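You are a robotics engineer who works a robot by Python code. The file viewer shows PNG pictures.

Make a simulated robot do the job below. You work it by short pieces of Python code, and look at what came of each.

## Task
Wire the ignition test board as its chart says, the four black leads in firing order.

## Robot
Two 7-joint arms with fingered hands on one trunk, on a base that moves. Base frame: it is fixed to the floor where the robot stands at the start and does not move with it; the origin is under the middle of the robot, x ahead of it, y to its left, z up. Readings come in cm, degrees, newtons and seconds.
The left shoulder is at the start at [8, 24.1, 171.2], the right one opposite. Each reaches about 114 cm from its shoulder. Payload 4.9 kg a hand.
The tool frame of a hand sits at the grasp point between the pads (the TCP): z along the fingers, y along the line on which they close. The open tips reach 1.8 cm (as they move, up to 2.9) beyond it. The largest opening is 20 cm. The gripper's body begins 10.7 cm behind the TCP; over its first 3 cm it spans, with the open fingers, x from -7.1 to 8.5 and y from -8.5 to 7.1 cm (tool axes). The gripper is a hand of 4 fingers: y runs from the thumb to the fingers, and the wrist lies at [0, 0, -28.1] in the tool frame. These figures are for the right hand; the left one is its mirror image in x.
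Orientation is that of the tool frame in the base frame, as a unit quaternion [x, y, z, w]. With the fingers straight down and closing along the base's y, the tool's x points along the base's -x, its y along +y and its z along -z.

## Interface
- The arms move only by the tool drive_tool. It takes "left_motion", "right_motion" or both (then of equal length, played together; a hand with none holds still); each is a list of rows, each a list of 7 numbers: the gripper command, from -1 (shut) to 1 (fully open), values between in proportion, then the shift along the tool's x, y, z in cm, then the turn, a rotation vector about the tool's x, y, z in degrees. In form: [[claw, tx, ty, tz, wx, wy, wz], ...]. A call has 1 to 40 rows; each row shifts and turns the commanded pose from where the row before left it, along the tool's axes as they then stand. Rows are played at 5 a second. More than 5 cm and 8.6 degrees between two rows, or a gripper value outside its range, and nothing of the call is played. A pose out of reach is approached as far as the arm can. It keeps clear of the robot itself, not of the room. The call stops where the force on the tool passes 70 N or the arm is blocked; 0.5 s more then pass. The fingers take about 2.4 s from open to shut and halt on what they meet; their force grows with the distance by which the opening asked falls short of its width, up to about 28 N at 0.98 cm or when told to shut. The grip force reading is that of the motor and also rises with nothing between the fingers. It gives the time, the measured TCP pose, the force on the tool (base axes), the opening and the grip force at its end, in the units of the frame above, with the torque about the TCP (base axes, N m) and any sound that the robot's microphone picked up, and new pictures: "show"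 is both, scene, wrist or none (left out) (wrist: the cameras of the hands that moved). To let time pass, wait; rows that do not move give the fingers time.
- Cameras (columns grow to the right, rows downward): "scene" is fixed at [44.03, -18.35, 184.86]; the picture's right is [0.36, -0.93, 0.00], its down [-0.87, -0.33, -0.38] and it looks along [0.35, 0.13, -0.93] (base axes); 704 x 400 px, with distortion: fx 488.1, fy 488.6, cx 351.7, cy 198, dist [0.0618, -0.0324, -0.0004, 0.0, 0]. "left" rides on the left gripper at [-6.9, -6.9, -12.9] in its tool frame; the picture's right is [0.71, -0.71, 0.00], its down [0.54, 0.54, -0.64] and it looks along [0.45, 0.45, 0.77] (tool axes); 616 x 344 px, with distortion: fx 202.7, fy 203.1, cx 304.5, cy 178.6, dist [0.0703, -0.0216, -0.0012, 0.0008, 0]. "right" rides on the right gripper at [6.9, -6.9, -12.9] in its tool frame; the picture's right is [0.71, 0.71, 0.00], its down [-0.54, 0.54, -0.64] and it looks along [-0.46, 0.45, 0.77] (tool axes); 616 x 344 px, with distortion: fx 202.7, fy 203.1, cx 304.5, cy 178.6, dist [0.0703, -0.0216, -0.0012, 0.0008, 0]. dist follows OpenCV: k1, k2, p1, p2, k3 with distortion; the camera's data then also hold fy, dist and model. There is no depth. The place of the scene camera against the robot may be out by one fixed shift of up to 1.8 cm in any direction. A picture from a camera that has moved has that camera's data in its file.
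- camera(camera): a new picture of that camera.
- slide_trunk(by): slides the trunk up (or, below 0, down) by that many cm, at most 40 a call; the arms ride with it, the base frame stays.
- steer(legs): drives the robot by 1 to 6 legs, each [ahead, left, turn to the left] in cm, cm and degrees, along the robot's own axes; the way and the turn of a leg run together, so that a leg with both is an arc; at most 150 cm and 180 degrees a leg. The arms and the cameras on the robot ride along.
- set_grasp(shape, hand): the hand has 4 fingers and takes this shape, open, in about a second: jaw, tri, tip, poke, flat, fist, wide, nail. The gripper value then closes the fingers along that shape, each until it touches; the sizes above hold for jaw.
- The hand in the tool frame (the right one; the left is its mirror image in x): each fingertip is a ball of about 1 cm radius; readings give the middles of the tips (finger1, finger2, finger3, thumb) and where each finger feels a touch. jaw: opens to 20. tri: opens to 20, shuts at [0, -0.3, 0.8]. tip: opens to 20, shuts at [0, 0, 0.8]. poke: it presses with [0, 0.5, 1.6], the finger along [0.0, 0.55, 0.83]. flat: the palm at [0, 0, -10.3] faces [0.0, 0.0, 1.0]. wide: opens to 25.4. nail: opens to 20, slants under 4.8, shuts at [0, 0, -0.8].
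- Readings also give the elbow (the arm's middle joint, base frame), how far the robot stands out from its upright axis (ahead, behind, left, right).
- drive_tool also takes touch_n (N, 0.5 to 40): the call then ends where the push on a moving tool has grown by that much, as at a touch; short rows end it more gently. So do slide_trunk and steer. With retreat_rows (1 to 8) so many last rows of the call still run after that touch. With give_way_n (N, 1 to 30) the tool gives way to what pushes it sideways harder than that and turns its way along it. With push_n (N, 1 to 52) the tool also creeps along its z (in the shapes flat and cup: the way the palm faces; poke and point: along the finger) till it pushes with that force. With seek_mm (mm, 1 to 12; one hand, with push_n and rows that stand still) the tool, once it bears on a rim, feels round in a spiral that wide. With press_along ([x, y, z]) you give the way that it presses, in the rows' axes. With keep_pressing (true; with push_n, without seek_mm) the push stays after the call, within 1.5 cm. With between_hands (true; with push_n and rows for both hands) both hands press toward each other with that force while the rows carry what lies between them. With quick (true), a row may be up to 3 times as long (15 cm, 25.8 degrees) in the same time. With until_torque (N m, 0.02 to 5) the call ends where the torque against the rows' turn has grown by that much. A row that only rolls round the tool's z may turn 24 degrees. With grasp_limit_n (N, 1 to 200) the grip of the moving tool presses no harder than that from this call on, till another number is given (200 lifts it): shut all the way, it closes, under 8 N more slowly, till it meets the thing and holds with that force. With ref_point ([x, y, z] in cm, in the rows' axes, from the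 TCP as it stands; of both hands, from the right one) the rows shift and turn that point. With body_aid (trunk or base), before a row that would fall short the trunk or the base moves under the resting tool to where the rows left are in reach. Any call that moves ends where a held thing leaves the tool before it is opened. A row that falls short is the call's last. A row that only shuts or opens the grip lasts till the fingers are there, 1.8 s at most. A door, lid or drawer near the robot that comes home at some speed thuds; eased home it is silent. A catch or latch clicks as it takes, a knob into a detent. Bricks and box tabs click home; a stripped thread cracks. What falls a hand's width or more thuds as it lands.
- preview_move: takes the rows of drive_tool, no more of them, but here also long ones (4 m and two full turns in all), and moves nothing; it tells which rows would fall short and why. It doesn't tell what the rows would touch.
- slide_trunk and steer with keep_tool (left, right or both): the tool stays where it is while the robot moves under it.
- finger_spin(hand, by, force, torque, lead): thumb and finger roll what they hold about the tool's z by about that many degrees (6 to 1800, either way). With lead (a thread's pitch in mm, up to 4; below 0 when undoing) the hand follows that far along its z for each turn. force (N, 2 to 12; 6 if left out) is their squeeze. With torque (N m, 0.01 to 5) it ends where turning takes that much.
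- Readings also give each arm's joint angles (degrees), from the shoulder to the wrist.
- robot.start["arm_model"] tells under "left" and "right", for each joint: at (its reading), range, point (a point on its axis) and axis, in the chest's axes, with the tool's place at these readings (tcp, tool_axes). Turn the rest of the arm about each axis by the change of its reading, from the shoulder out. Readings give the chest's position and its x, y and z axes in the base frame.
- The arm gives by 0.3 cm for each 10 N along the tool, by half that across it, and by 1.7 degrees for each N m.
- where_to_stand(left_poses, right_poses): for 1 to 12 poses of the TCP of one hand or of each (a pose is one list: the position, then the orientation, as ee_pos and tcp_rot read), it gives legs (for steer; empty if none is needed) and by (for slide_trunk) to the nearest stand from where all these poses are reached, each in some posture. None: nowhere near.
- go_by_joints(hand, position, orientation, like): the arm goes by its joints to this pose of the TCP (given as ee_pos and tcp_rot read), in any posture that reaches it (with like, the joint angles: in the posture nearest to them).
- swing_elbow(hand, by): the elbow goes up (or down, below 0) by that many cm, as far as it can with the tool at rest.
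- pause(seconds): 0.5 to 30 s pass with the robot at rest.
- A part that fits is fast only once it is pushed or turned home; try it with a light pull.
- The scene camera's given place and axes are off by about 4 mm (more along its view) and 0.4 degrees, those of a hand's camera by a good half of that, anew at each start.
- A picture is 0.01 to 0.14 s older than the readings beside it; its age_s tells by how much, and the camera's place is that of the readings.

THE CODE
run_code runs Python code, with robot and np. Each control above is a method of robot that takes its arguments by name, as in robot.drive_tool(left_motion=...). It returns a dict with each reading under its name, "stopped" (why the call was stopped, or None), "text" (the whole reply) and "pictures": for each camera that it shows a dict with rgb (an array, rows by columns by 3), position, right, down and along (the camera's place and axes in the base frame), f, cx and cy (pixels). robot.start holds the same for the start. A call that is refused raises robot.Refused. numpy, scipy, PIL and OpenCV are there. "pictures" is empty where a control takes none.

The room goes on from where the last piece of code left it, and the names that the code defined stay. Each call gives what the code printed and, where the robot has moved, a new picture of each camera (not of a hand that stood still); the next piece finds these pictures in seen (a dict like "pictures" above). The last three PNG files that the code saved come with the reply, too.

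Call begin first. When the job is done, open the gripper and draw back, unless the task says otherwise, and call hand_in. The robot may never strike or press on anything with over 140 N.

Request:
begin()

```text
The code runs in /workdir/runs/start0.
time: 0.0
left_ee_pos: [61.8, 31.27, 113.88]
left_tcp_rot: [0.001, 1.0, 0.0, -0.001]
left_wrist_force: [-0.4, -0.5, 0.1]
left_moment: [0.0, 0.0, 0.02]
left_grip_width: 19.97
left_grip_force: 0.1
left_shape: jaw
left_fingertips: [[-11.01, -0.09, 0.82], [-0.02, 10.98, 0.79], [11.02, 0.04, 0.75], [0.01, -10.96, 0.76]]
left_joint angles: [4.3, 13.7, 4.1, 101.2, -1.0, -114.7, 81.3]
left_elbow: [22.78, 25.68, 128.48]
right_ee_pos: [66.77, -27.67, 107.82]
right_tcp_rot: [0.0, 1.0, 0.0, -0.001]
right_wrist_force: [0.1, 0.1, -0.5]
right_moment: [-0.03, 0.0, 0.02]
right_grip_width: 20.01
right_grip_force: 0.1
right_shape: jaw
right_fingertips: [[10.95, -0.03, 0.78], [-0.01, 10.85, 0.74], [-10.88, -0.01, 0.81], [0.0, -11.05, 0.81]]
right_joint angles: [30.4, 20.4, -35.8, 87.1, 12.1, -103.4, -83.5]
right_elbow: [25.2, -31.46, 130.62]
trunk travel left (down, up): [-72.9, 11.1]
robot x, y, heading: [0.4, 0.49, -0.1]
stands out: [78.8, 30.0, 43.4, 39.8]
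chest position: [0.81, -0.03, 171.09]
chest axes: [[1.0, 0.0, -0.004], [0.0, 1.0, 0.0001], [0.004, -0.0001, 1.0]]
at 0 s; pictures: scene, right, left
```

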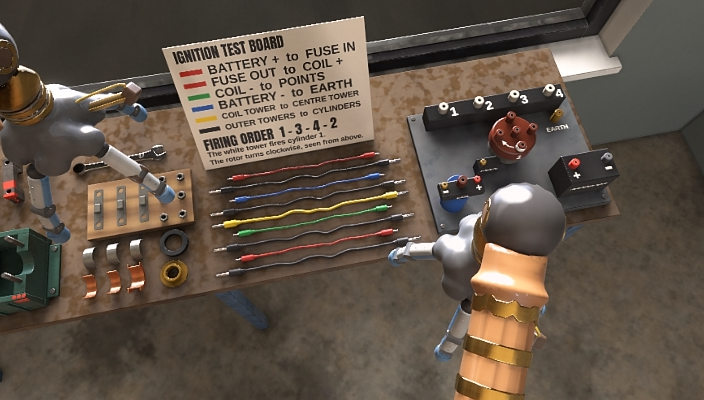

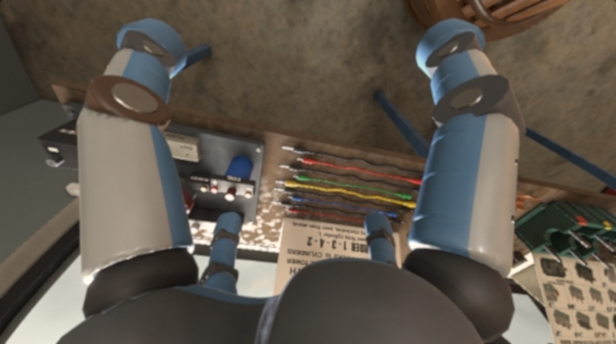

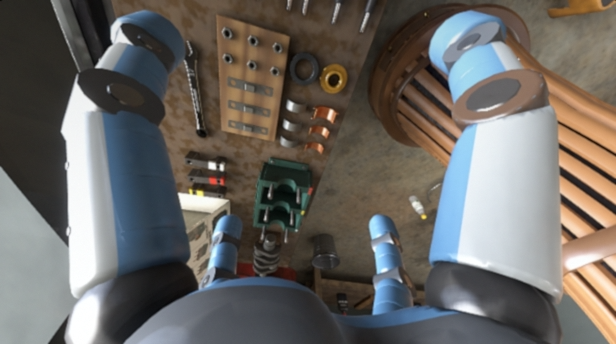

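```python
from PIL import Image
import cv2
print(robot.start.keys())
p=robot.start['pictures']
for k,v in p.items():
    print(k,{a:(b if a!='rgb' else b.shape) for a,b in v.items()})
print(robot.start['arm_model'])
def crop(pic,box,s,name):
    im=Image.fromarray(pic['rgb'] if isinstance(pic,dict) else pic).crop(box)
    im=im.resize((im.width*s,im.height*s),Image.LANCZOS); im.save(name)
crop(p['scene'],(150,0,430,290),4,'a.png')
crop(p['scene'],(390,50,640,260),5,'b.png')
```

```text
dict_keys(['stopped', 'text', 'time', 'left_ee_pos', 'left_tcp_rot', 'left_wrist_force', 'left_moment', 'left_grip_width', 'left_grip_force', 'left_shape', 'left_fingertips', 'left_joint angles', 'left_elbow', 'right_ee_pos', 'right_tcp_rot', 'right_wrist_force', 'right_moment', 'right_grip_width', 'right_grip_force', 'right_shape', 'right_fingertips', 'right_joint angles', 'right_elbow', 'trunk travel left (down, up)', 'robot x, y, heading', 'stands out', 'chest position', 'chest axes', 'pictures', 'arm_model'])
scene {'position': array([ 44.03, -18.35, 184.86]), 'right': array([ 0.3564, -0.9343,  0.    ]), 'down': array([-0.8662, -0.3304, -0.375 ]), 'along': array([ 0.3504,  0.1336, -0.927 ]), 'f': 488.1, 'cx': 351.7, 'cy': 198.0, 'fy': 488.6, 'dist': array([ 0.0618, -0.0324, -0.0004,  0.    ,  0.    ]), 'model': 'radial', 'age_s': 0.114, 'rgb': (400, 704, 3)}
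right {'position': array([ 60.01, -34.62, 120.71]), 'right': array([-0.7075,  0.7067,  0.0008]), 'down': array([0.5424, 0.5422, 0.6417]), 'along': array([ 0.453 ,  0.4544, -0.767 ]), 'f': 202.7, 'cx': 304.5, 'cy': 178.6, 'fy': 203.1, 'dist': array([ 0.0703, -0.0216, -0.0012,  0.0008,  0.    ]), 'model': 'radial', 'age_s': 0.111, 'rgb': (344, 616, 3)}
left {'position': array([ 68.73,  24.51, 126.75]), 'right': array([-7.078e-01, -7.064e-01,  7.000e-04]), 'down': array([-0.5404,  0.5422,  0.6434]), 'along': array([-0.4548,  0.455 , -0.7656]), 'f': 202.7, 'cx': 304.5, 'cy': 178.6, 'fy': 203.1, 'dist': array([ 0.0703, -0.0216, -0.0012,  0.0008,  0.    ]), 'model': 'radial', 'age_s': 0.119, 'rgb': (344, 616, 3)}
{'left': {'at': [4.31, 13.7, 4.08, 101.16, -1.03, -114.66, 81.29], 'range': [[-107.0, 107.0], [-66.0, 124.0], [-147.0, 147.0], [2.0, 147.0], [-164.0, 164.0], [-115.0, 115.0], [-172.0, 172.0]], 'point': [[7.28, 24.12, 11.07], [7.32, 24.11, 0.04], [10.54, 24.35, -12.98], [22.03, 25.5, -42.37], [35.6, 27.5, -40.53], [60.74, 31.37, -28.65], [60.79, 31.37, -35.65]], 'axis': [[-0.004, 0.0001, 1.0], [0.0751, -0.9972, 0.0004], [-0.24, -0.0177, 0.9706], [0.1438, -0.9895, 0.0175], [-0.8955, -0.1376, -0.4233], [0.1513, -0.9885, 0.0012], [-0.0068, 0.0001, 1.0]], 'slides': [False, False, False, False, False, False, False], 'tcp': [60.93, 31.36, -56.72], 'tool_axes': [[-1.0, 0.0, -0.0068], [0.0, 1.0, -0.0001], [0.0068, -0.0001, -1.0]]}, 'right': {'at': [30.45, 20.38, -35.81, 87.12, 12.07, -103.42, -83.51], 'range': [[-107.0, 107.0], [-66.0, 124.0], [-147.0, 147.0], [2.0, 147.0], [-164.0, 164.0], [-115.0, 115.0], [-172.0, 172.0]], 'point': [[7.28, -24.07, 11.08], [7.32, -24.07, 0.05], [11.4, -26.44, -12.51], [24.85, -31.48, -40.64], [38.65, -30.78, -41.41], [65.74, -27.68, -34.71],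 [65.78, -27.69, -41.71]], 'axis': [[0.004, -0.0001, -1.0], [-0.5067, -0.8621, -0.0019], [0.3039, -0.1766, -0.9362], [0.0611, -0.977, 0.2041], [0.9648, 0.1102, 0.2387], [0.1132, -0.9936, 0.0011], [0.0068, -0.0003, -1.0]], 'slides': [False, False, False, False, False, False, False], 'tcp': [65.93, -27.69, -62.78], 'tool_axes': [[-1.0, -0.0001, -0.0068], [-0.0001, 1.0, -0.0003], [0.0068, -0.0003, -1.0]]}}
at 0 s; pictures: a.png, b.png
```

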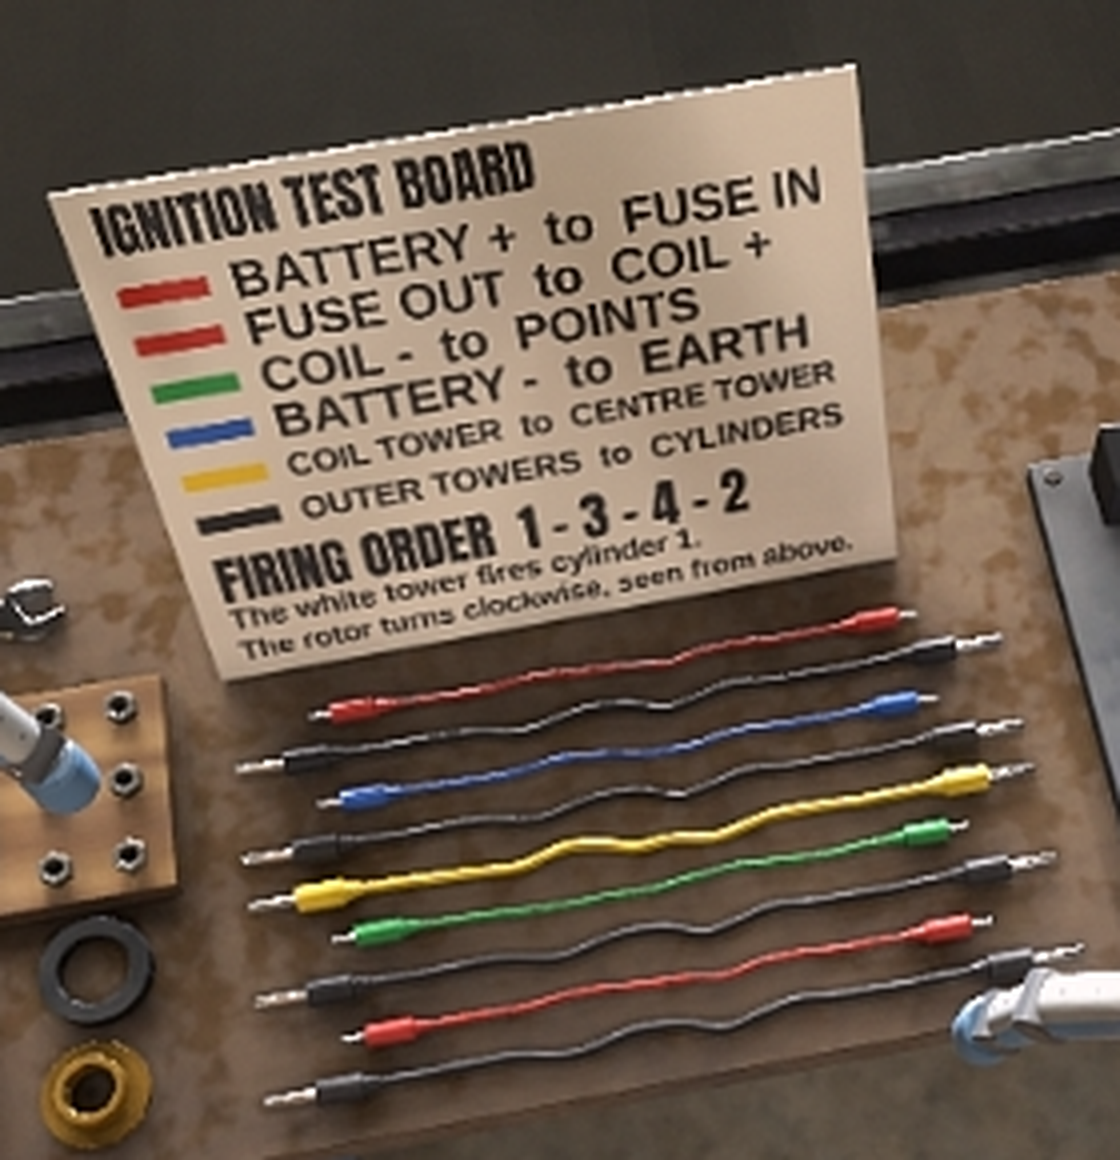

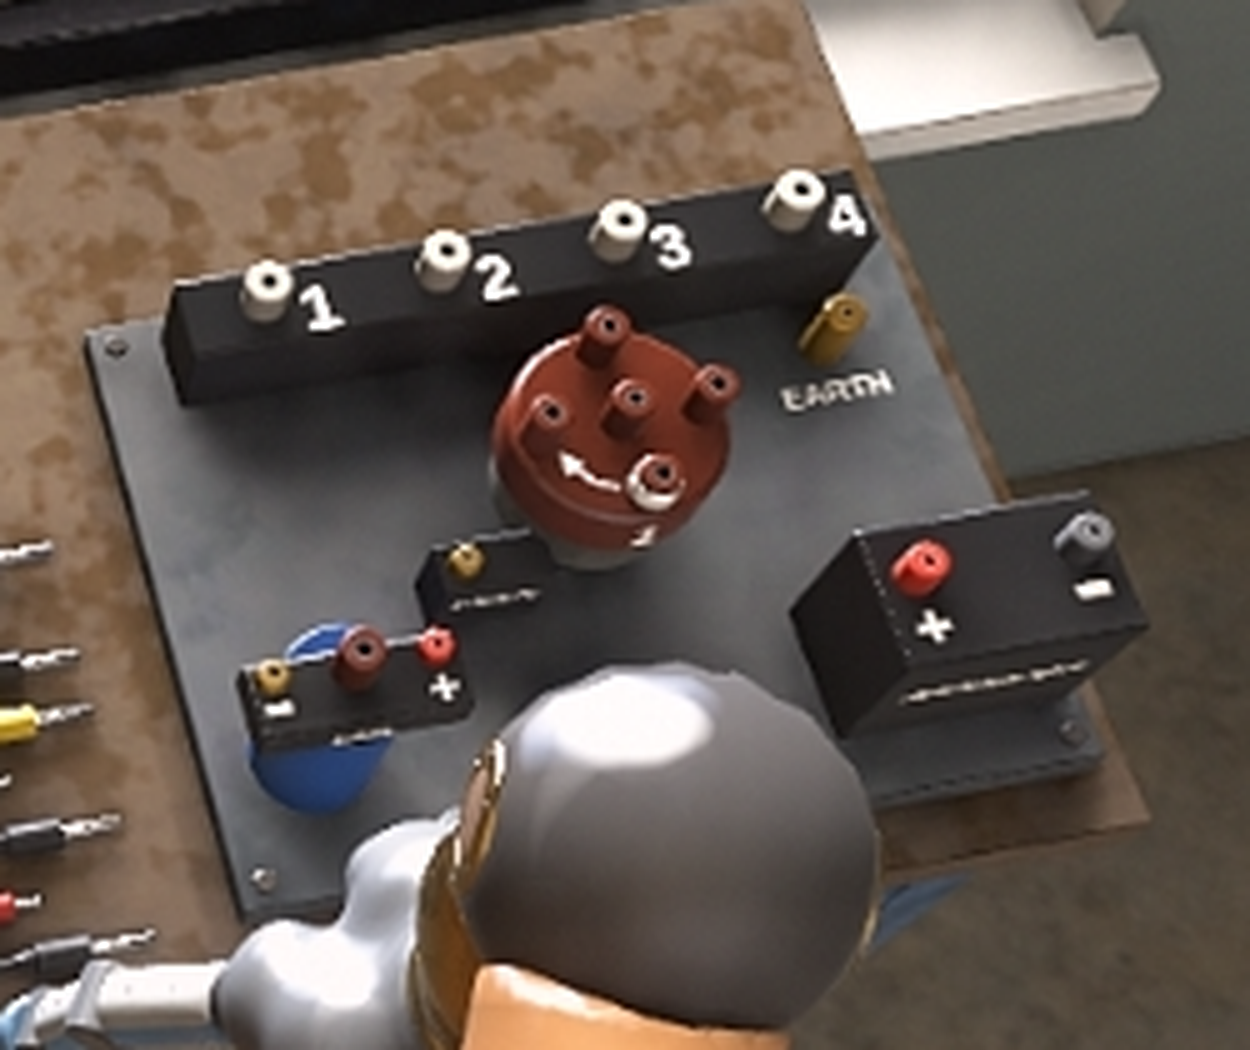

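```python
lib=r'''
import numpy as np, cv2, time, pickle
from PIL import Image, ImageDraw
from scipy.spatial.transform import Rotation as Rot
np.set_printoptions(precision=2,suppress=True,linewidth=160)
def unit(v):
    v=np.array(v,float); return v/np.linalg.norm(v)
def K_(p): return np.array([[p['f'],0,p['cx']],[0,p['fy'],p['cy']],[0,0,1.]])
def Rc_(p):
    M=np.array([p['right'],p['down'],p['along']],float).T
    u,s,vt=np.linalg.svd(M); return u@vt
def ray(p,uv):
    n=cv2.undistortPointsIter(np.array([[uv]],float),K_(p),np.array(p['dist'],float),None,None,(3,50,1e-9))[0,0]
    return np.array(p['position'],float),unit(Rc_(p)@np.array([n[0],n[1],1.]))
def onz(p,uv,z):
    o,d=ray(p,uv); return o+d*(z-o[2])/d[2]
def proj(p,X):
    X=np.atleast_2d(np.array(X,float)); Xc=(X-np.array(p['position']))@Rc_(p)
    uv,_=cv2.projectPoints(Xc,np.zeros(3),np.zeros(3),K_(p),np.array(p['dist'],float))
    uv=uv[:,0]; return uv[0] if len(uv)==1 else uv
def tri(obs):
    A=np.zeros((3,3));b=np.zeros(3);rs=[ray(p,uv) for p,uv in obs]
    for o,d in rs:
        M=np.eye(3)-np.outer(d,d);A+=M;b+=M@o
    X=np.linalg.solve(A,b)
    return X,np.array([np.linalg.norm(np.cross(X-o,d)) for o,d in rs])
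def crop(pic,box,s,name,grid=0,marks=None,gamma=1.0):
    a=pic['rgb'] if isinstance(pic,dict) else pic
    if gamma!=1.0: a=(255*(a/255.)**gamma).astype(np.uint8)
    box=[int(round(b)) for b in box]
    im=Image.fromarray(a).crop(box)
    im=im.resize((im.width*s,im.height*s),Image.BICUBIC)
    d=ImageDraw.Draw(im)
    if grid:
        for u in range((box[0]//grid+1)*grid,box[2],grid):
            x=(u-box[0]+.5)*s; d.line([x,0,x,8],fill=(0,255,255)); d.text((x+2,8),str(u),fill=(0,255,255))
        for v in range((box[1]//grid+1)*grid,box[3],grid):
            y=(v-box[1]+.5)*s; d.line([0,y,8,y],fill=(0,255,255)); d.text((10,y-5),str(v),fill=(0,255,255))
    if marks is not None:
        for m in np.atleast_2d(marks):
            x=(m[0]-box[0]+.5)*s;y=(m[1]-box[1]+.5)*s
            d.line([x-5,y,x+5,y],fill=(0,255,0));d.line([x,y-5,x,y+5],fill=(0,255,0))
    if name: im.save(name)
    return im
'''
open('lib.py','w').write(lib); exec(lib)
P0=robot.start['pictures']
s=P0['scene'];r=P0['right'];l=P0['left']
crop(r,(160,120,440,260),5,'a.png',grid=20)
crop(l,(160,0,400,200),5,'b.png',grid=20)
print(tri([(s,(174,272)),(l,(333,79))]))
print(tri([(s,(174,243)),(l,(304,69))]))
```

```text
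(array([54.36, 29.24, 73.81]), array([0.02, 0.02]))
(array([60.61, 32.78, 73.28]), array([0.07, 0.07]))
at 0 s; pictures: a.png, b.png
```

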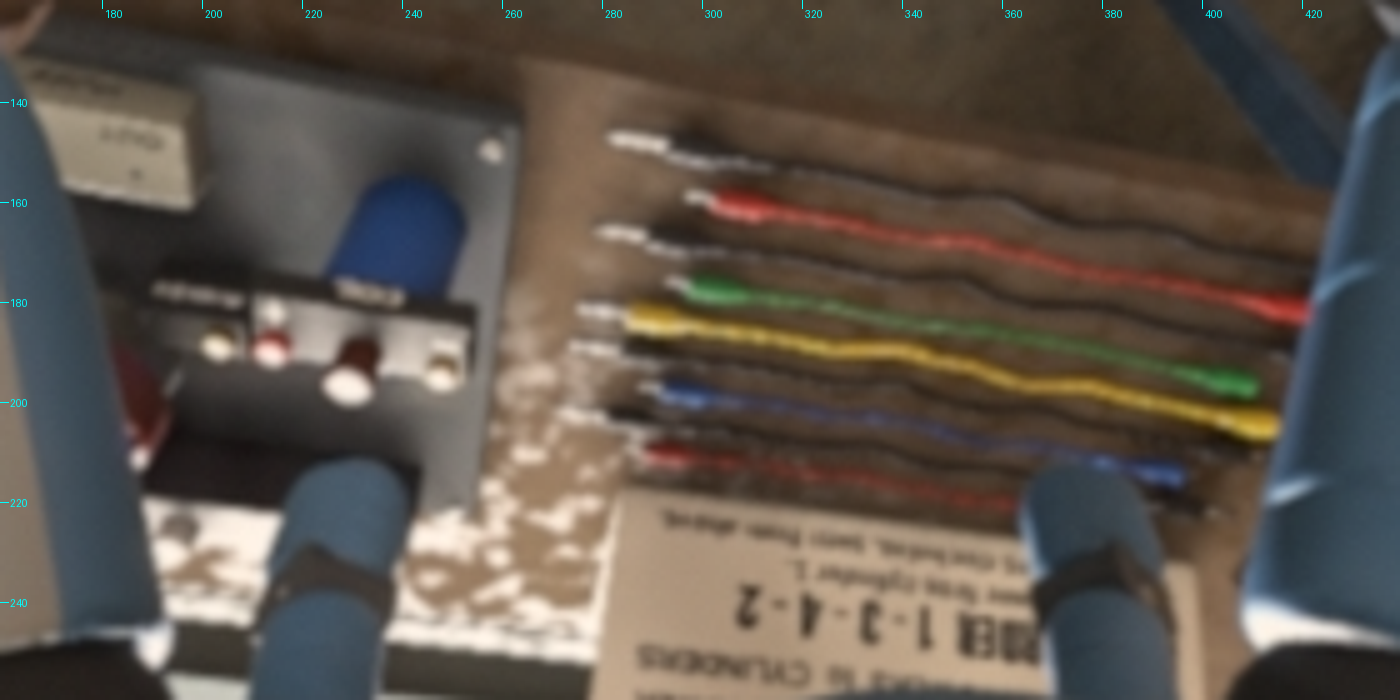

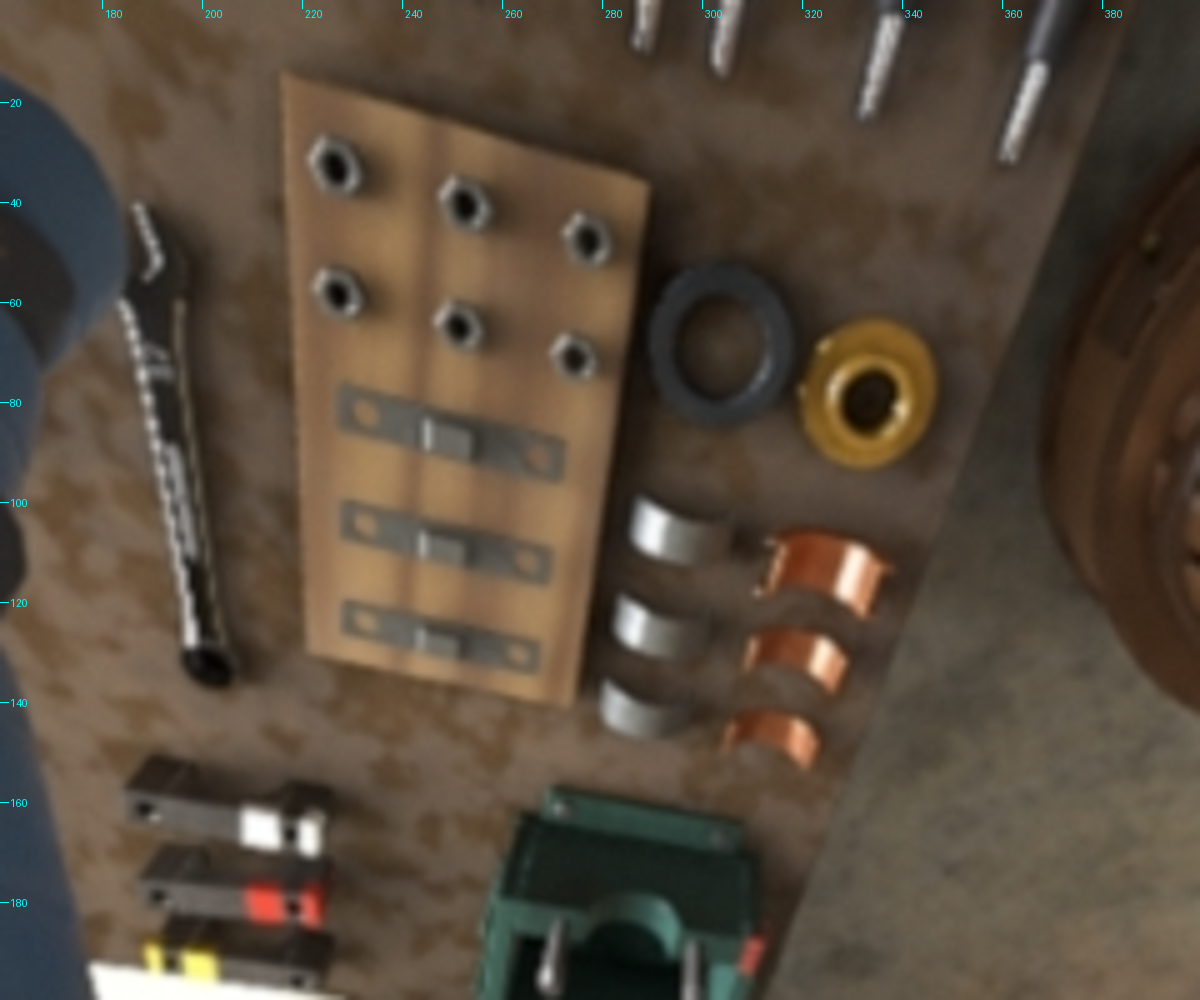

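```python
def B(u,v): return (390+(u+.5)/5-.5,50+(v+.5)/5-.5)
def A_(u,v): return (150+(u+.5)/4-.5,(v+.5)/4-.5)
def C_(u,v): return (160+(u+.5)/5-.5,120+(v+.5)/5-.5)
for n,a,b in [('coiltower',B(364,650),C_(350,386)),('coil-',B(273,675),C_(442,373)),('coil+',B(438,642),C_(271,350)),('points',B(466,559),C_(217,345)),('screw',B(263,879),C_(490,150)),
   ('blk1 tip',A_(1082,947),C_(612,136)),('red tip',A_(991,920),C_(688,196)),('yel tip',A_(1032,768),C_(579,310))]:
    print(n,tri([(s,a),(r,b)]))
for n,uv in [('edge',(0,330)),('edge',(400,262)),('corner',(619,213)),('far corner',(551,49)),('chartL',(206,170)),('chartR',(374,140))]:
    print(n,onz(s,uv,72.5))
for n,a,b in [('red1',(311,715),(915,613)),('blk',(238,767),(1000,637)),('blue',(319,804),(938,697)),('blk',(243,859),(1022,723)),('yel',(249,905),(1032,768)),('grn',(333,940),(969,825)),('blk',(256,1000),(1054,856)),('red',(343,1037),(991,920)),('blk',(265,1102),(1082,947))]:
    a=onz(s,A_(*a),73.2);b=onz(s,A_(*b),73.2);print(n,a,b,np.linalg.norm(a-b),np.degrees(np.arctan2(*(a-b)[[1,0]])))
for n,uv,z in [('c1',(268,281),82),('c2',(447,249),82),('c3',(624,218),82),('c4',(801,187),82),('earth',(846,312),78),('b+',(930,559),85),('b-',(1094,529),85),('ctr',(634,398),87),('t1',(662,472),87),('tL',(552,412),87),('tF',(608,324),87),('tR',(718,383),87)]:
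    print(n,onz(s,B(*uv),z))
```

```text
coiltower (array([ 91.1 , -24.84,  91.84]), array([0.2, 0.2]))
coil- (array([ 89.67, -21.82,  89.96]), array([0.08, 0.08]))
coil+ (array([ 93.39, -27.69,  90.16]), array([0.28, 0.28]))
points (array([100.72, -28.34,  84.71]), array([0.23, 0.23]))
screw (array([ 84.23, -24.77,  81.78]), array([0.23, 0.23]))
blk1 tip (array([ 80.59, -20.97,  80.3 ]), array([0.23, 0.23]))
red tip (array([ 80.83, -15.74,  79.27]), array([0.43, 0.43]))
yel tip (array([ 90.18, -14.96,  79.69]), array([0.28, 0.28]))
edge [29.91 58.71 72.5 ]
edge [ 75.38 -18.57  72.5 ]
corner [105.85 -63.9   72.5 ]
far corner [148.13 -38.13  72.5 ]
chartL [80.49 34.98 72.5 ]
chartR [103.78  -1.78  72.5 ]
red1 [80.1  28.65 73.2 ] [100.31  -4.2   73.2 ] 38.56682764887836 121.60078945642185
blk [75.33 31.26 73.2 ] [100.62  -9.83  73.2 ] 48.25231937086749 121.6073257294224
blue [74.89 25.54 73.2 ] [95.26 -7.55 73.2 ] 38.850471109754324 121.61940704368779
blk [70.03 28.21 73.2 ] [ 95.44 -13.05  73.2 ] 48.45772408838509 121.62052935613602
yel [67.53 26.53 73.2 ] [ 92.76 -14.6   73.2 ] 48.25731351984194 121.52753116036607
grn [67.32 20.88 73.2 ] [ 87.8 -12.2  73.2] 38.90001189736516 121.75751249237057
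blk [62.4  23.45 73.2 ] [ 87.73 -17.68  73.2 ] 48.309247592448344 121.62273479076924
red [62.19 17.71 73.2 ] [ 82.49 -15.43  73.2 ] 38.86195696813808 121.50198526701035
blk [57.15 20.19 73.2 ] [ 82.83 -21.04  73.2 ] 48.575208349314195 121.91831103161094
c1 [113.63 -15.79  82.  ]
c2 [118.46 -23.45  82.  ]
c3 [123.2  -31.08  82.  ]
c4 [127.96 -38.73  82.  ]
earth [124.69 -43.25  78.  ]
b+ [108.   -47.84  85.  ]
b- [112.04 -54.32  85.  ]
ctr [110.12 -33.24  87.  ]
t1 [106.85 -35.32  87.  ]
tL [108.12 -29.97  87.  ]
tF [113.5  -31.19  87.  ]
tR [112.21 -36.59  87.  ]
at 0 s; pictures: none, as the robot has not moved
```

```python
lib2=r'''
S={'last':None,'g':{'left':1.0,'right':1.0}}
def upd(r):
    if r.get('left_ee_pos') is not None: S['last']=r
    return r
def pose(h,r=None):
    r=r or S['last']; return np.array(r[h+'_ee_pos'],float),Rot.from_quat(r[h+'_tcp_rot']).as_matrix()
def brief(h,r=None):
    r=r or S['last']; p,R=pose(h,r)
    print(h,'t',r['time'],'pos',p,'z',R[:,2],'y',R[:,1],'F',r[h+'_wrist_force'],'M',r[h+'_moment'],'w',r[h+'_grip_width'],'gf',r[h+'_grip_force'],'stop',r['stopped'])
def rows_between(p0,R0,p1,R1,g0,g1,step=4.0,ang=7.5,n=None,ref=None):
    rv=Rot.from_matrix(R0.T@R1).as_rotvec()
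    ref=np.zeros(3) if ref is None else np.array(ref,float)
    a0=p0+R0@ref;a1=p1+R1@ref
    m=max(1,int(np.ceil((np.linalg.norm(a1-a0)+np.linalg.norm(rv)*np.linalg.norm(ref))/step)),int(np.ceil(np.degrees(np.linalg.norm(rv))/ang)))
    n=max(n or 1,m);rows=[];pp,Rp=p0,R0
    for i in range(1,n+1):
        Ri=R0@Rot.from_rotvec(rv*i/n).as_matrix();pi=a0+(a1-a0)*i/n-Ri@ref
        rows.append([float(np.clip(g0+(g1-g0)*i/n,-1,1)),*(Rp.T@(pi-pp)).tolist(),*np.degrees(rv/n).tolist()]);pp,Rp=pi,Ri
    return rows
'''
open('lib2.py','w').write(lib2); exec(lib2)
upd(robot.start)
r=upd(robot.set_grasp(shape='tip',hand='right'));print(r['text'])
for g in [0,-0.6,-0.8,-1]:
    r=upd(robot.drive_tool(right_motion=[[g,0,0,0,0,0,0]]*3));print(g,r['right_grip_width'],r['right_fingertips'],r['right_grip_force'])
r=upd(robot.set_grasp(shape='nail',hand='right'))
for g in [0,-0.5,-0.6,-0.7,-0.8,-0.9,-1]:
    r=upd(robot.drive_tool(right_motion=[[g,0,0,0,0,0,0]]*3));print(g,r['right_grip_width'],r['right_fingertips'],r['right_grip_force'])
r=upd(robot.drive_tool(right_motion=[[-0.75,0,0,0,0,0,0]]*3));S['g']['right']=-0.75
print(r['text'])
```

```text
time: 0.9
left_ee_pos: [61.79, 31.31, 113.91]
left_tcp_rot: [0.001, 1.0, 0.0, -0.001]
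left_wrist_force: [-0.6, 0.0, 0.4]
left_moment: [0.0, -0.02, -0.02]
left_grip_width: 19.97
left_grip_force: 0.1
left_shape: jaw
left_fingertips: [[-11.01, -0.09, 0.82], [-0.02, 10.98, 0.79], [11.02, 0.04, 0.75], [0.01, -10.96, 0.76]]
left_joint angles: [4.3, 13.7, 4.1, 101.1, -1.1, -114.7, 81.2]
left_elbow: [22.73, 25.59, 128.74]
right_ee_pos: [66.77, -27.62, 107.83]
right_tcp_rot: [0.0, 1.0, 0.0, -0.001]
right_wrist_force: [0.1, 0.5, -0.4]
right_moment: [0.02, 0.01, -0.01]
right_grip_width: 20.01
right_grip_force: 0.0
right_shape: tip
right_fingertips: [[14.03, 0.05, -0.76], [-0.01, 10.85, 0.74], [-13.99, -0.03, -0.78], [0.0, -11.05, 0.81]]
right_joint angles: [30.4, 20.4, -35.8, 87.1, 12.1, -103.5, -83.4]
right_elbow: [25.2, -31.46, 130.62]
trunk travel left (down, up): [-72.9, 11.1]
robot x, y, heading: [0.4, 0.49, -0.1]
stands out: [82.1, 30.0, 43.5, 39.9]
chest position: [0.81, -0.03, 171.09]
chest axes: [[1.0, 0.0, -0.0039], [0.0, 1.0, 0.0001], [0.0039, -0.0001, 1.0]]
0 9.94 [[14.32, 0.01, -1.08], [0.03, 6.04, 0.88], [-14.29, 0.02, -1.11], [0.01, -5.99, 0.83]] 0.0
-0.6 3.86 [[14.52, 0.0, -1.23], [0.02, 2.77, 0.78], [-14.5, -0.04, -1.23], [0.01, -2.87, 0.82]] 0.0
-0.8 2.06 [[14.44, -0.06, -1.15], [0.0, 2.03, 0.73], [-14.36, 0.04, -1.01], [-0.05, -2.07, 0.8]] 0.0
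-1 0.02 [[13.3, 0.04, -0.28], [0.01, 0.6, 0.65], [-13.37, 0.06, -0.12], [-0.02, -0.69, 0.71]] 27.4
0 9.98 [[14.17, -0.03, -0.9], [0.01, 5.91, 0.73], [-14.24, 0.02, -0.92], [-0.02, -6.03, 0.81]] 0.0
-0.5 5.0 [[14.68, 0.05, -1.22], [-0.1, 3.41, -0.76], [-14.64, 0.06, -1.34], [0.01, -3.35, -0.71]] 0.0
-0.6 3.93 [[14.68, 0.05, -1.22], [0.07, 3.03, -0.82], [-14.64, 0.06, -1.34], [-0.08, -3.04, -0.84]] 0.1
-0.7 3.04 [[14.48, 0.0, -1.11], [-0.09, 2.45, -0.75], [-14.47, 0.0, -1.12], [-0.01, -2.59, -0.83]] 0.0
-0.8 1.96 [[14.01, -0.02, -0.81], [0.03, 1.95, -0.81], [-14.05, -0.03, -0.82], [0.0, -2.02, -0.79]] 0.0
-0.9 1.03 [[14.36, 0.11, -1.15], [-0.06, 1.5, -0.8], [-14.4, 0.01, -1.11], [0.06, -1.48, -0.8]] 0.2
-1 0.03 [[13.27, 0.08, -0.18], [0.01, 0.62, -1.02], [-13.16, 0.01, -0.22], [-0.08, -0.6, -0.95]] 28.2
time: 24.3
left_ee_pos: [61.79, 31.31, 113.9]
left_tcp_rot: [0.001, 1.0, 0.0, -0.001]
left_wrist_force: [0.3, 0.4, -0.4]
left_mean force: [-0.03, -0.05, 0.22]
left_moment: [-0.01, 0.01, -0.03]
left_grip_width: 19.97
left_grip_force: 0.1
left_shape: jaw
left_fingertips: [[-11.01, -0.09, 0.82], [-0.02, 10.98, 0.79], [11.02, 0.04, 0.75], [0.01, -10.96, 0.76]]
left_joint angles: [4.3, 13.7, 4.1, 101.1, -1.1, -114.7, 81.2]
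left_elbow: [22.73, 25.59, 128.74]
right_ee_pos: [66.66, -27.67, 107.96]
right_tcp_rot: [0.0, 1.0, 0.0, -0.001]
right_wrist_force: [0.1, 0.3, -0.2]
right_mean force: [-0.1, 0.0, 0.08]
right_moment: [0.01, -0.01, -0.02]
right_grip_width: 2.51
right_grip_force: 0.0
right_shape: nail
right_fingertips: [[14.19, -0.03, -1.0], [-0.03, 2.21, -0.82], [-14.2, 0.02, -0.99], [-0.04, -2.2, -0.75]]
right_joint angles: [30.5, 20.3, -35.8, 87.4, 12.0, -103.7, -83.5]
right_elbow: [25.41, -31.38, 130.49]
right joints allow a turn about the tool's z of: [270.0, -130.0]
trunk travel left (down, up): [-72.9, 11.1]
robot x, y, heading: [0.4, 0.49, -0.1]
stands out: [82.3, 30.0, 43.5, 38.1]
chest position: [0.81, -0.03, 171.09]
chest axes: [[1.0, 0.0, -0.004], [0.0, 1.0, 0.0001], [0.004, -0.0001, 1.0]]
at 24 s; pictures: scene, right
```

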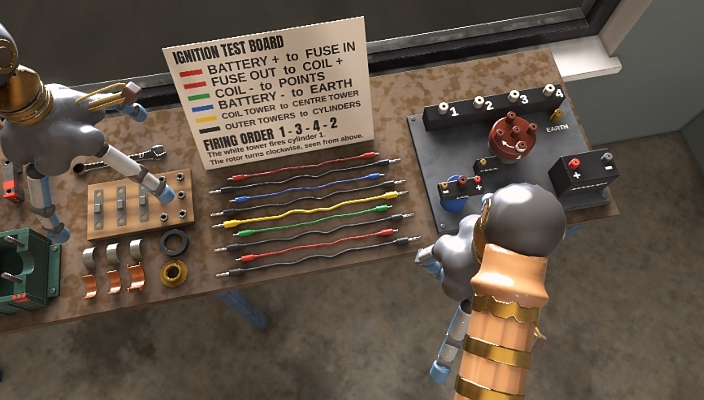

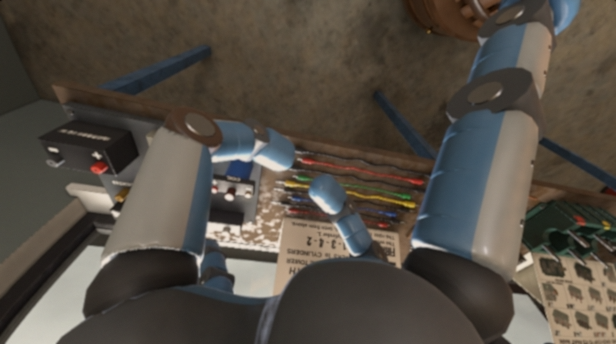

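```python
lib3=r'''
def frame(z,y):
    z=unit(z);y=np.array(y,float);y=unit(y-z*(y@z));return np.array([np.cross(y,z),y,z]).T
def quat(R): return Rot.from_matrix(R).as_quat().tolist()
def move(h,p=None,R=None,g=None,step=4.0,ang=7.5,n=None,ref=None,tail=0,verbose=True,**kw):
    p0,R0=pose(h); p=p0 if p is None else np.array(p,float); R=R0 if R is None else R
    g0=S['g'][h]; g=g0 if g is None else g
    rows=rows_between(p0,R0,p,R,g,g,step,ang,n,ref)+[[g,0,0,0,0,0,0]]*tail
    for i in range(0,len(rows),40):
        r=upd(robot.drive_tool(**{h+'_motion':rows[i:i+40]},**kw)); S['g'][h]=g
        if r['stopped']: break
    if verbose:
        brief(h); p1,R1=pose(h); e=np.linalg.norm(p1-p);ea=np.degrees(Rot.from_matrix(R1.T@R).magnitude())
        if e>0.3 or ea>1: print('   off by',p1-p,round(ea,1))
        extra(r)
    return r
def extra(r):
    for ln in r['text'].split('\n'):
        k=ln.split(':')[0]
        if not (k.startswith('left_') or k.startswith('right_') or k in('time','trunk travel left (down, up)','robot x, y, heading','stands out','chest position','chest axes') or 'joints allow' in k): print('   >>',ln)
def grip(h,g,n=2,verbose=True,**kw):
    r=upd(robot.drive_tool(**{h+'_motion':[[g,0,0,0,0,0,0]]*n},**kw));S['g'][h]=g
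    if verbose: print(h,'w',r[h+'_grip_width'],'gf',r[h+'_grip_force'],r[h+'_fingertips'],[ (k,v) for k,v in r.items() if 'touch' in k],r[h+'_wrist_force'],r['stopped']); extra(r)
    return r
def shape(h,s):
    r=upd(robot.set_grasp(shape=s,hand=h));S['g'][h]=1.0;return r
def cam(c):
    r=robot.camera(camera=c); upd(r); return r['pictures'][c]
def preview(h,p,R):
    p0,R0=pose(h)
    rows=rows_between(p0,R0,np.array(p,float),R,S['g'][h],S['g'][h],12,15)
    print(robot.preview_move(**{h+'_motion':rows})['text'])
'''
open('lib3.py','w').write(lib3); exec(lib3)
s=seen['scene']
Rv=frame(-s['right'],-s['down'])
pv=s['position']+55*s['along']-3*s['right']
print(pv); preview('right',pv,Rv)
```

```text
[ 62.23  -8.2  133.88]
every row is in reach
right fingertips at the last pose, as now bent (base frame): [[57.5, -11.1, 147.0], [64.4, -8.3, 134.6], [67.5, -7.3, 120.7], [60.6, -9.7, 133.0]]
at 24 s; pictures: scene
```

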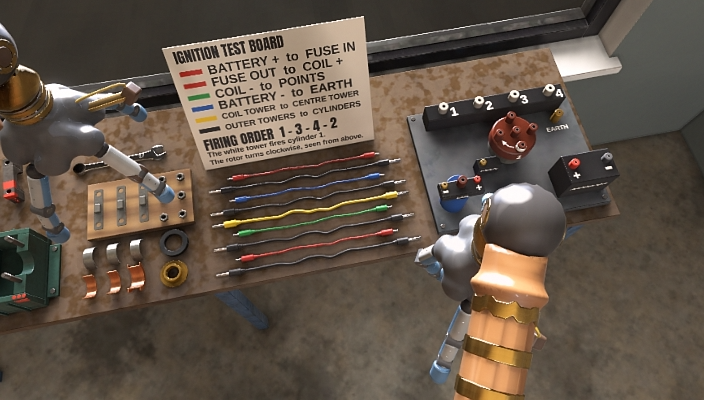

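```python
move('right',pv,Rv)
ims=[];HP={}
def snap(name):
    p=cam('scene');HP[name]=(p,S['last']);ims.append(crop(p,(290,80,540,320),2,None))
snap('nail')
for sh,g in [('tip',-0.85),('tri',-0.85),('jaw',-0.85)]:
    r=shape('right',sh);print(sh,r['right_fingertips']);grip('right',g,3);snap(sh)
for sh in ['poke','fist']:
    r=shape('right',sh);print(sh,r['right_fingertips']);snap(sh)
def sheet(ims,name,cols=3):
    w=max(i.width for i in ims);h=max(i.height for i in ims);rows=(len(ims)+cols-1)//cols
    o=Image.new('RGB',(w*cols,h*rows))
    for k,i in enumerate(ims):o.paste(i,((k%cols)*w,(k//cols)*h))
    o.save(name)
sheet(ims,'a.png')
```

```text
right t 27.6 pos [ 62.19  -8.25 133.86] z [-0.36  0.93 -0.  ] y [0.87 0.33 0.37] F [-0.3, 0.4, 0.2] M [0.02, 0.04, 0.05] w 2.51 gf 0.0 stop None
tip [[14.56, -0.01, -1.33], [-0.01, 10.73, 0.93], [-14.61, 0.04, -1.31], [-0.01, -10.8, 0.78]]
right w 1.49 gf 0.1 [[14.56, -0.01, -1.33], [0.06, 1.52, 0.86], [-14.61, 0.04, -1.31], [-0.06, -1.8, 0.83]] [] [-0.4, -0.3, 0.7] None
tri [[10.98, -0.03, 0.78], [0.02, 10.78, 0.88], [-11.06, 0.09, 0.85], [0.05, -11.01, 0.91]]
right w 1.46 gf 0.0 [[1.68, -0.09, 0.84], [0.0, 1.65, 0.79], [-1.76, 0.01, 0.8], [-0.01, -1.67, 0.91]] [] [0.5, -0.2, 0.7] None
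jaw [[10.8, 0.02, 0.85], [-0.06, 10.81, 0.93], [-10.72, -0.03, 0.86], [0.03, -10.93, 0.9]]
right w 1.5 gf 0.0 [[1.54, 0.06, 0.67], [-0.02, 1.67, 0.83], [-1.63, -0.04, 0.7], [0.0, -1.64, 0.84]] [] [-0.5, -0.3, 0.4] None
poke [[3.19, -0.02, -3.67], [0.06, 3.32, -3.44], [-3.12, 0.03, -3.69], [0.0, 0.27, 0.72]]
fist [[0.04, -0.11, -0.98], [-1.31, -0.26, -1.13], [0.12, -1.52, -0.71], [0.02, 0.69, -2.72]]
at 45 s; pictures: scene, right, a.png
```

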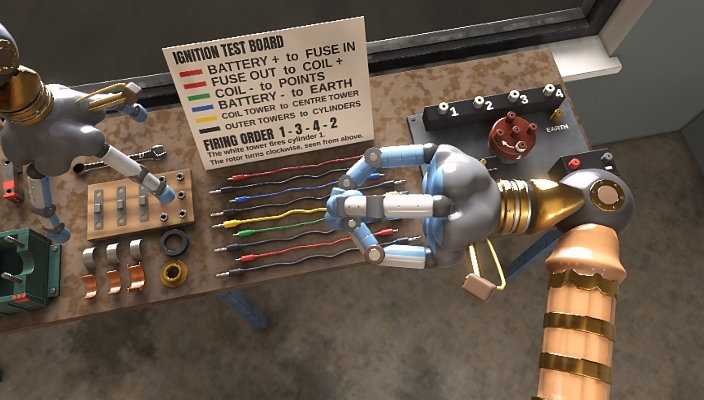

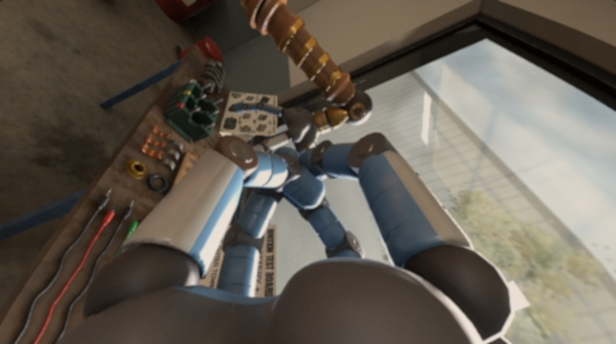

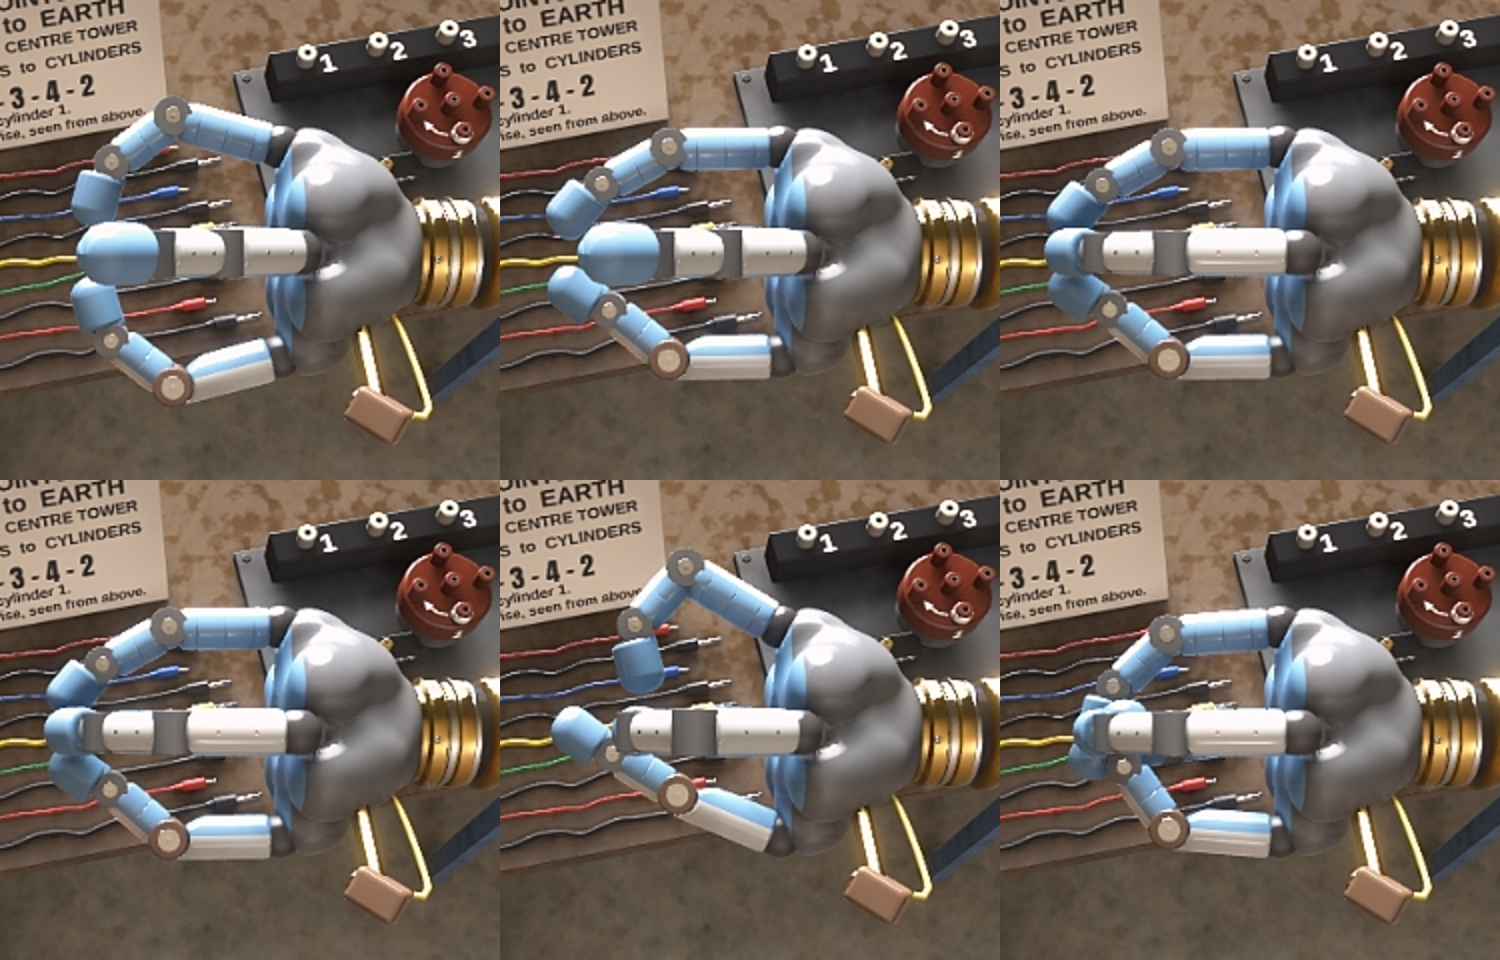

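```python
shape('right','jaw')
Rd=frame([0,0,-1],[0,1,0])
def Rz(a): return Rot.from_euler('z',a,degrees=True).as_matrix()
Rr=Rz(-100)@Rd
preview('right',[55,-35,115],Rr)
move('right',[58,-32,113],Rd,g=0.3)
print(S['last']['right_joint angles'])
move('right',[55,-35,113],Rr)
print(S['last']['right_joint angles'])
```

```text
every row is in reach
right fingertips at the last pose, as now bent (base frame): [[56.6, -25.4, 113.6], [64.1, -36.9, 113.6], [53.3, -44.1, 113.5], [44.7, -33.2, 113.9]]
right t 50.2 pos [ 58.04 -31.89 112.95] z [ 0.  0. -1.] y [-0.01  1.   -0.  ] F [0.4, -1.0, 0.2] M [-0.02, -0.04, 0.01] w 13.0 gf 0.0 stop None
[69.9, 54.5, -103.2, 106.1, 52.1, -88.7, -49.5]
right t 53.5 pos [ 54.92 -35.06 112.9 ] z [-0.01  0.   -1.  ] y [ 0.98 -0.18 -0.01] F [0.1, -0.9, 0.6] M [-0.01, 0.05, -0.01] w 13.0 gf 0.0 stop None
[81.2, 31.6, -90.4, 109.5, 33.1, -106.3, 30.2]
at 53 s; pictures: scene, right
```

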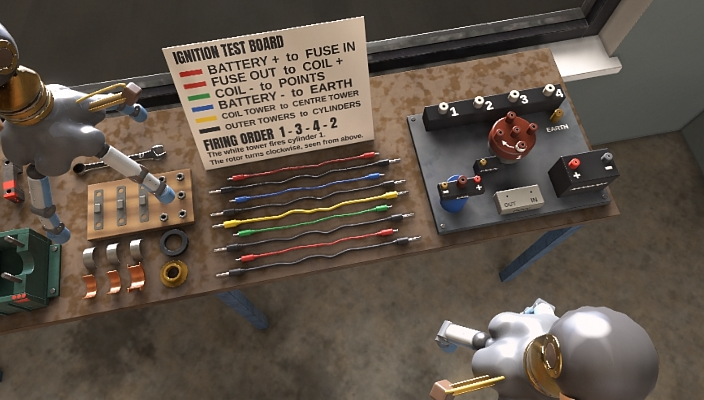

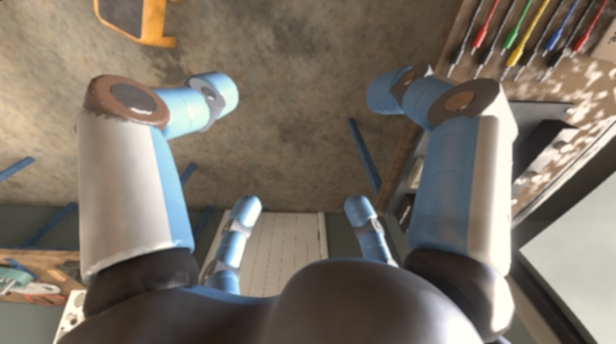

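```python
r=seen['right']
for uv in [(176,42),(185,0),(140,42),(98,15),(165,5)]:
    print(uv,onz(r,uv,0),onz(r,uv,25))
print(onz(r,(280,212),0),onz(r,(352,120),0))
crop(seen['scene'],(400,70,630,245),5,'a.png',grid=20)
crop(r,(60,0,260,100),4,'b.png',grid=20)
P1=seen
```

```text
(176, 42) [  4.43 -77.01   0.  ] [ 13.38 -67.11  25.  ]
(185, 0) [  4.27 -58.01   0.  ] [ 13.25 -51.88  25.  ]
(140, 42) [-10.09 -87.53   0.  ] [  1.74 -75.53  25.  ]
(98, 15) [-27.55 -87.08   0.  ] [-12.25 -75.18  25.  ]
(165, 5) [ -2.74 -65.11   0.  ] [  7.63 -57.57  25.  ]
[ 112.95 -160.13    0.  ] [106.04 -55.73   0.  ]
at 53 s; pictures: a.png, b.png
```

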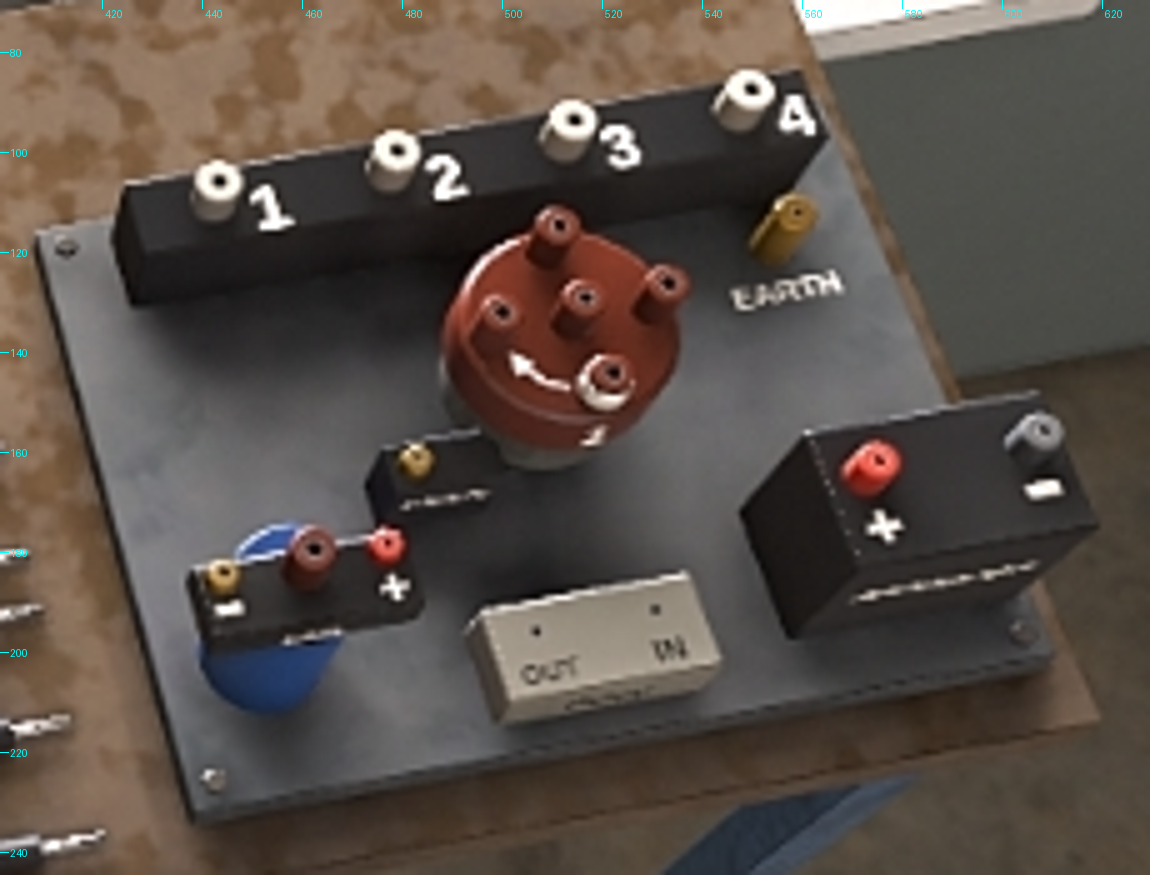

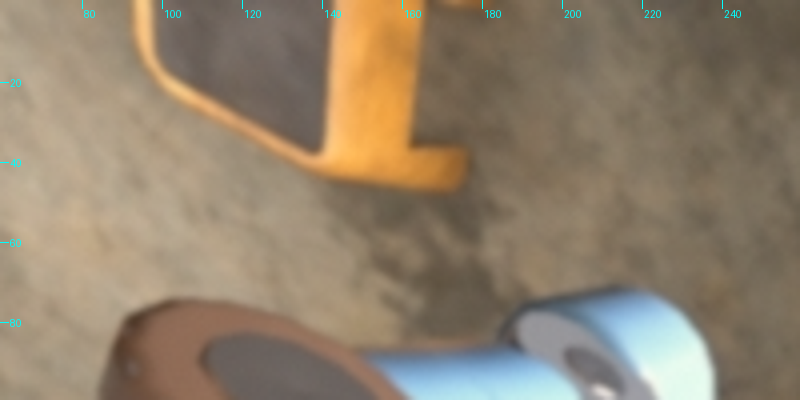

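```python
move('right',[58,-30,113],Rz(-20)@Rd)
r=upd(robot.slide_trunk(by=8))
grip('left',0.3)
p=cam('scene');print(p['position'])
r=upd(robot.steer(legs=[[12.4,7.4,0],[29.3,-47.7,0],[0,0,19.6]]))
print(r['text']);p=r['pictures']['scene'];print({k:v for k,v in p.items() if k!='rgb'})
```

```text
right t 56.1 pos [ 57.98 -30.02 113.1 ] z [ 0. -0. -1.] y [ 0.34  0.94 -0.  ] F [-0.3, 0.0, 0.3] M [0.04, 0.01, 0.03] w 13.0 gf 0.0 stop None
left w 12.97 gf 0.1 [[-7.43, 0.1, 0.8], [-0.04, 7.47, 0.8], [7.34, -0.06, 0.84], [-0.05, -7.48, 0.81]] [] [0.2, -0.6, -0.1] None
[ 44.03 -18.35 184.86]
time: 66.0
left_ee_pos: [89.57, 9.38, 121.99]
left_tcp_rot: [-0.169, 0.986, 0.0, -0.001]
left_wrist_force: [-0.6, 0.2, -0.3]
left_moment: [0.01, -0.01, 0.01]
left_grip_width: 12.97
left_grip_force: 0.0
left_shape: jaw
left_fingertips: [[-7.43, 0.1, 0.8], [-0.04, 7.47, 0.8], [7.34, -0.06, 0.84], [-0.05, -7.48, 0.81]]
left_joint angles: [4.5, 13.6, 4.0, 101.3, -1.0, -114.7, 81.2]
left_elbow: [54.57, -9.36, 136.6]
right_ee_pos: [106.58, -49.92, 121.08]
right_tcp_rot: [0.006, 1.0, 0.001, 0.004]
right_wrist_force: [0.4, -0.3, -0.4]
right_moment: [0.04, 0.03, 0.02]
right_grip_width: 13.0
right_grip_force: 0.0
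right_shape: jaw
right_fingertips: [[7.53, -0.02, 0.82], [0.02, 7.39, 0.82], [-7.44, 0.02, 0.78], [-0.02, -7.54, 0.82]]
right_joint angles: [69.3, 50.0, -100.4, 107.0, 48.4, -92.9, -29.7]
right_elbow: [82.29, -84.02, 149.97]
trunk travel left (down, up): [-81.0, 3.0]
robot x, y, heading: [41.89, -40.44, 19.4]
stands out: [72.5, 30.0, 42.0, 63.8]
chest position: [42.51, -40.82, 179.22]
chest axes: [[0.9431, 0.3324, -0.0037], [-0.3324, 0.9432, 0.0017], [0.0041, -0.0003, 1.0]]
{'position': array([ 44.03, -18.35, 184.86]), 'right': array([ 0.36, -0.93,  0.  ]), 'down': array([-0.87, -0.33, -0.38]), 'along': array([ 0.35,  0.13, -0.93]), 'f': 488.1, 'cx': 351.7, 'cy': 198.0, 'fy': 488.6, 'dist': array([ 0.06, -0.03, -0.  ,  0.  ,  0.  ]), 'model': 'radial', 'age_s': 0.106}
at 66 s; pictures: scene, right, left
```

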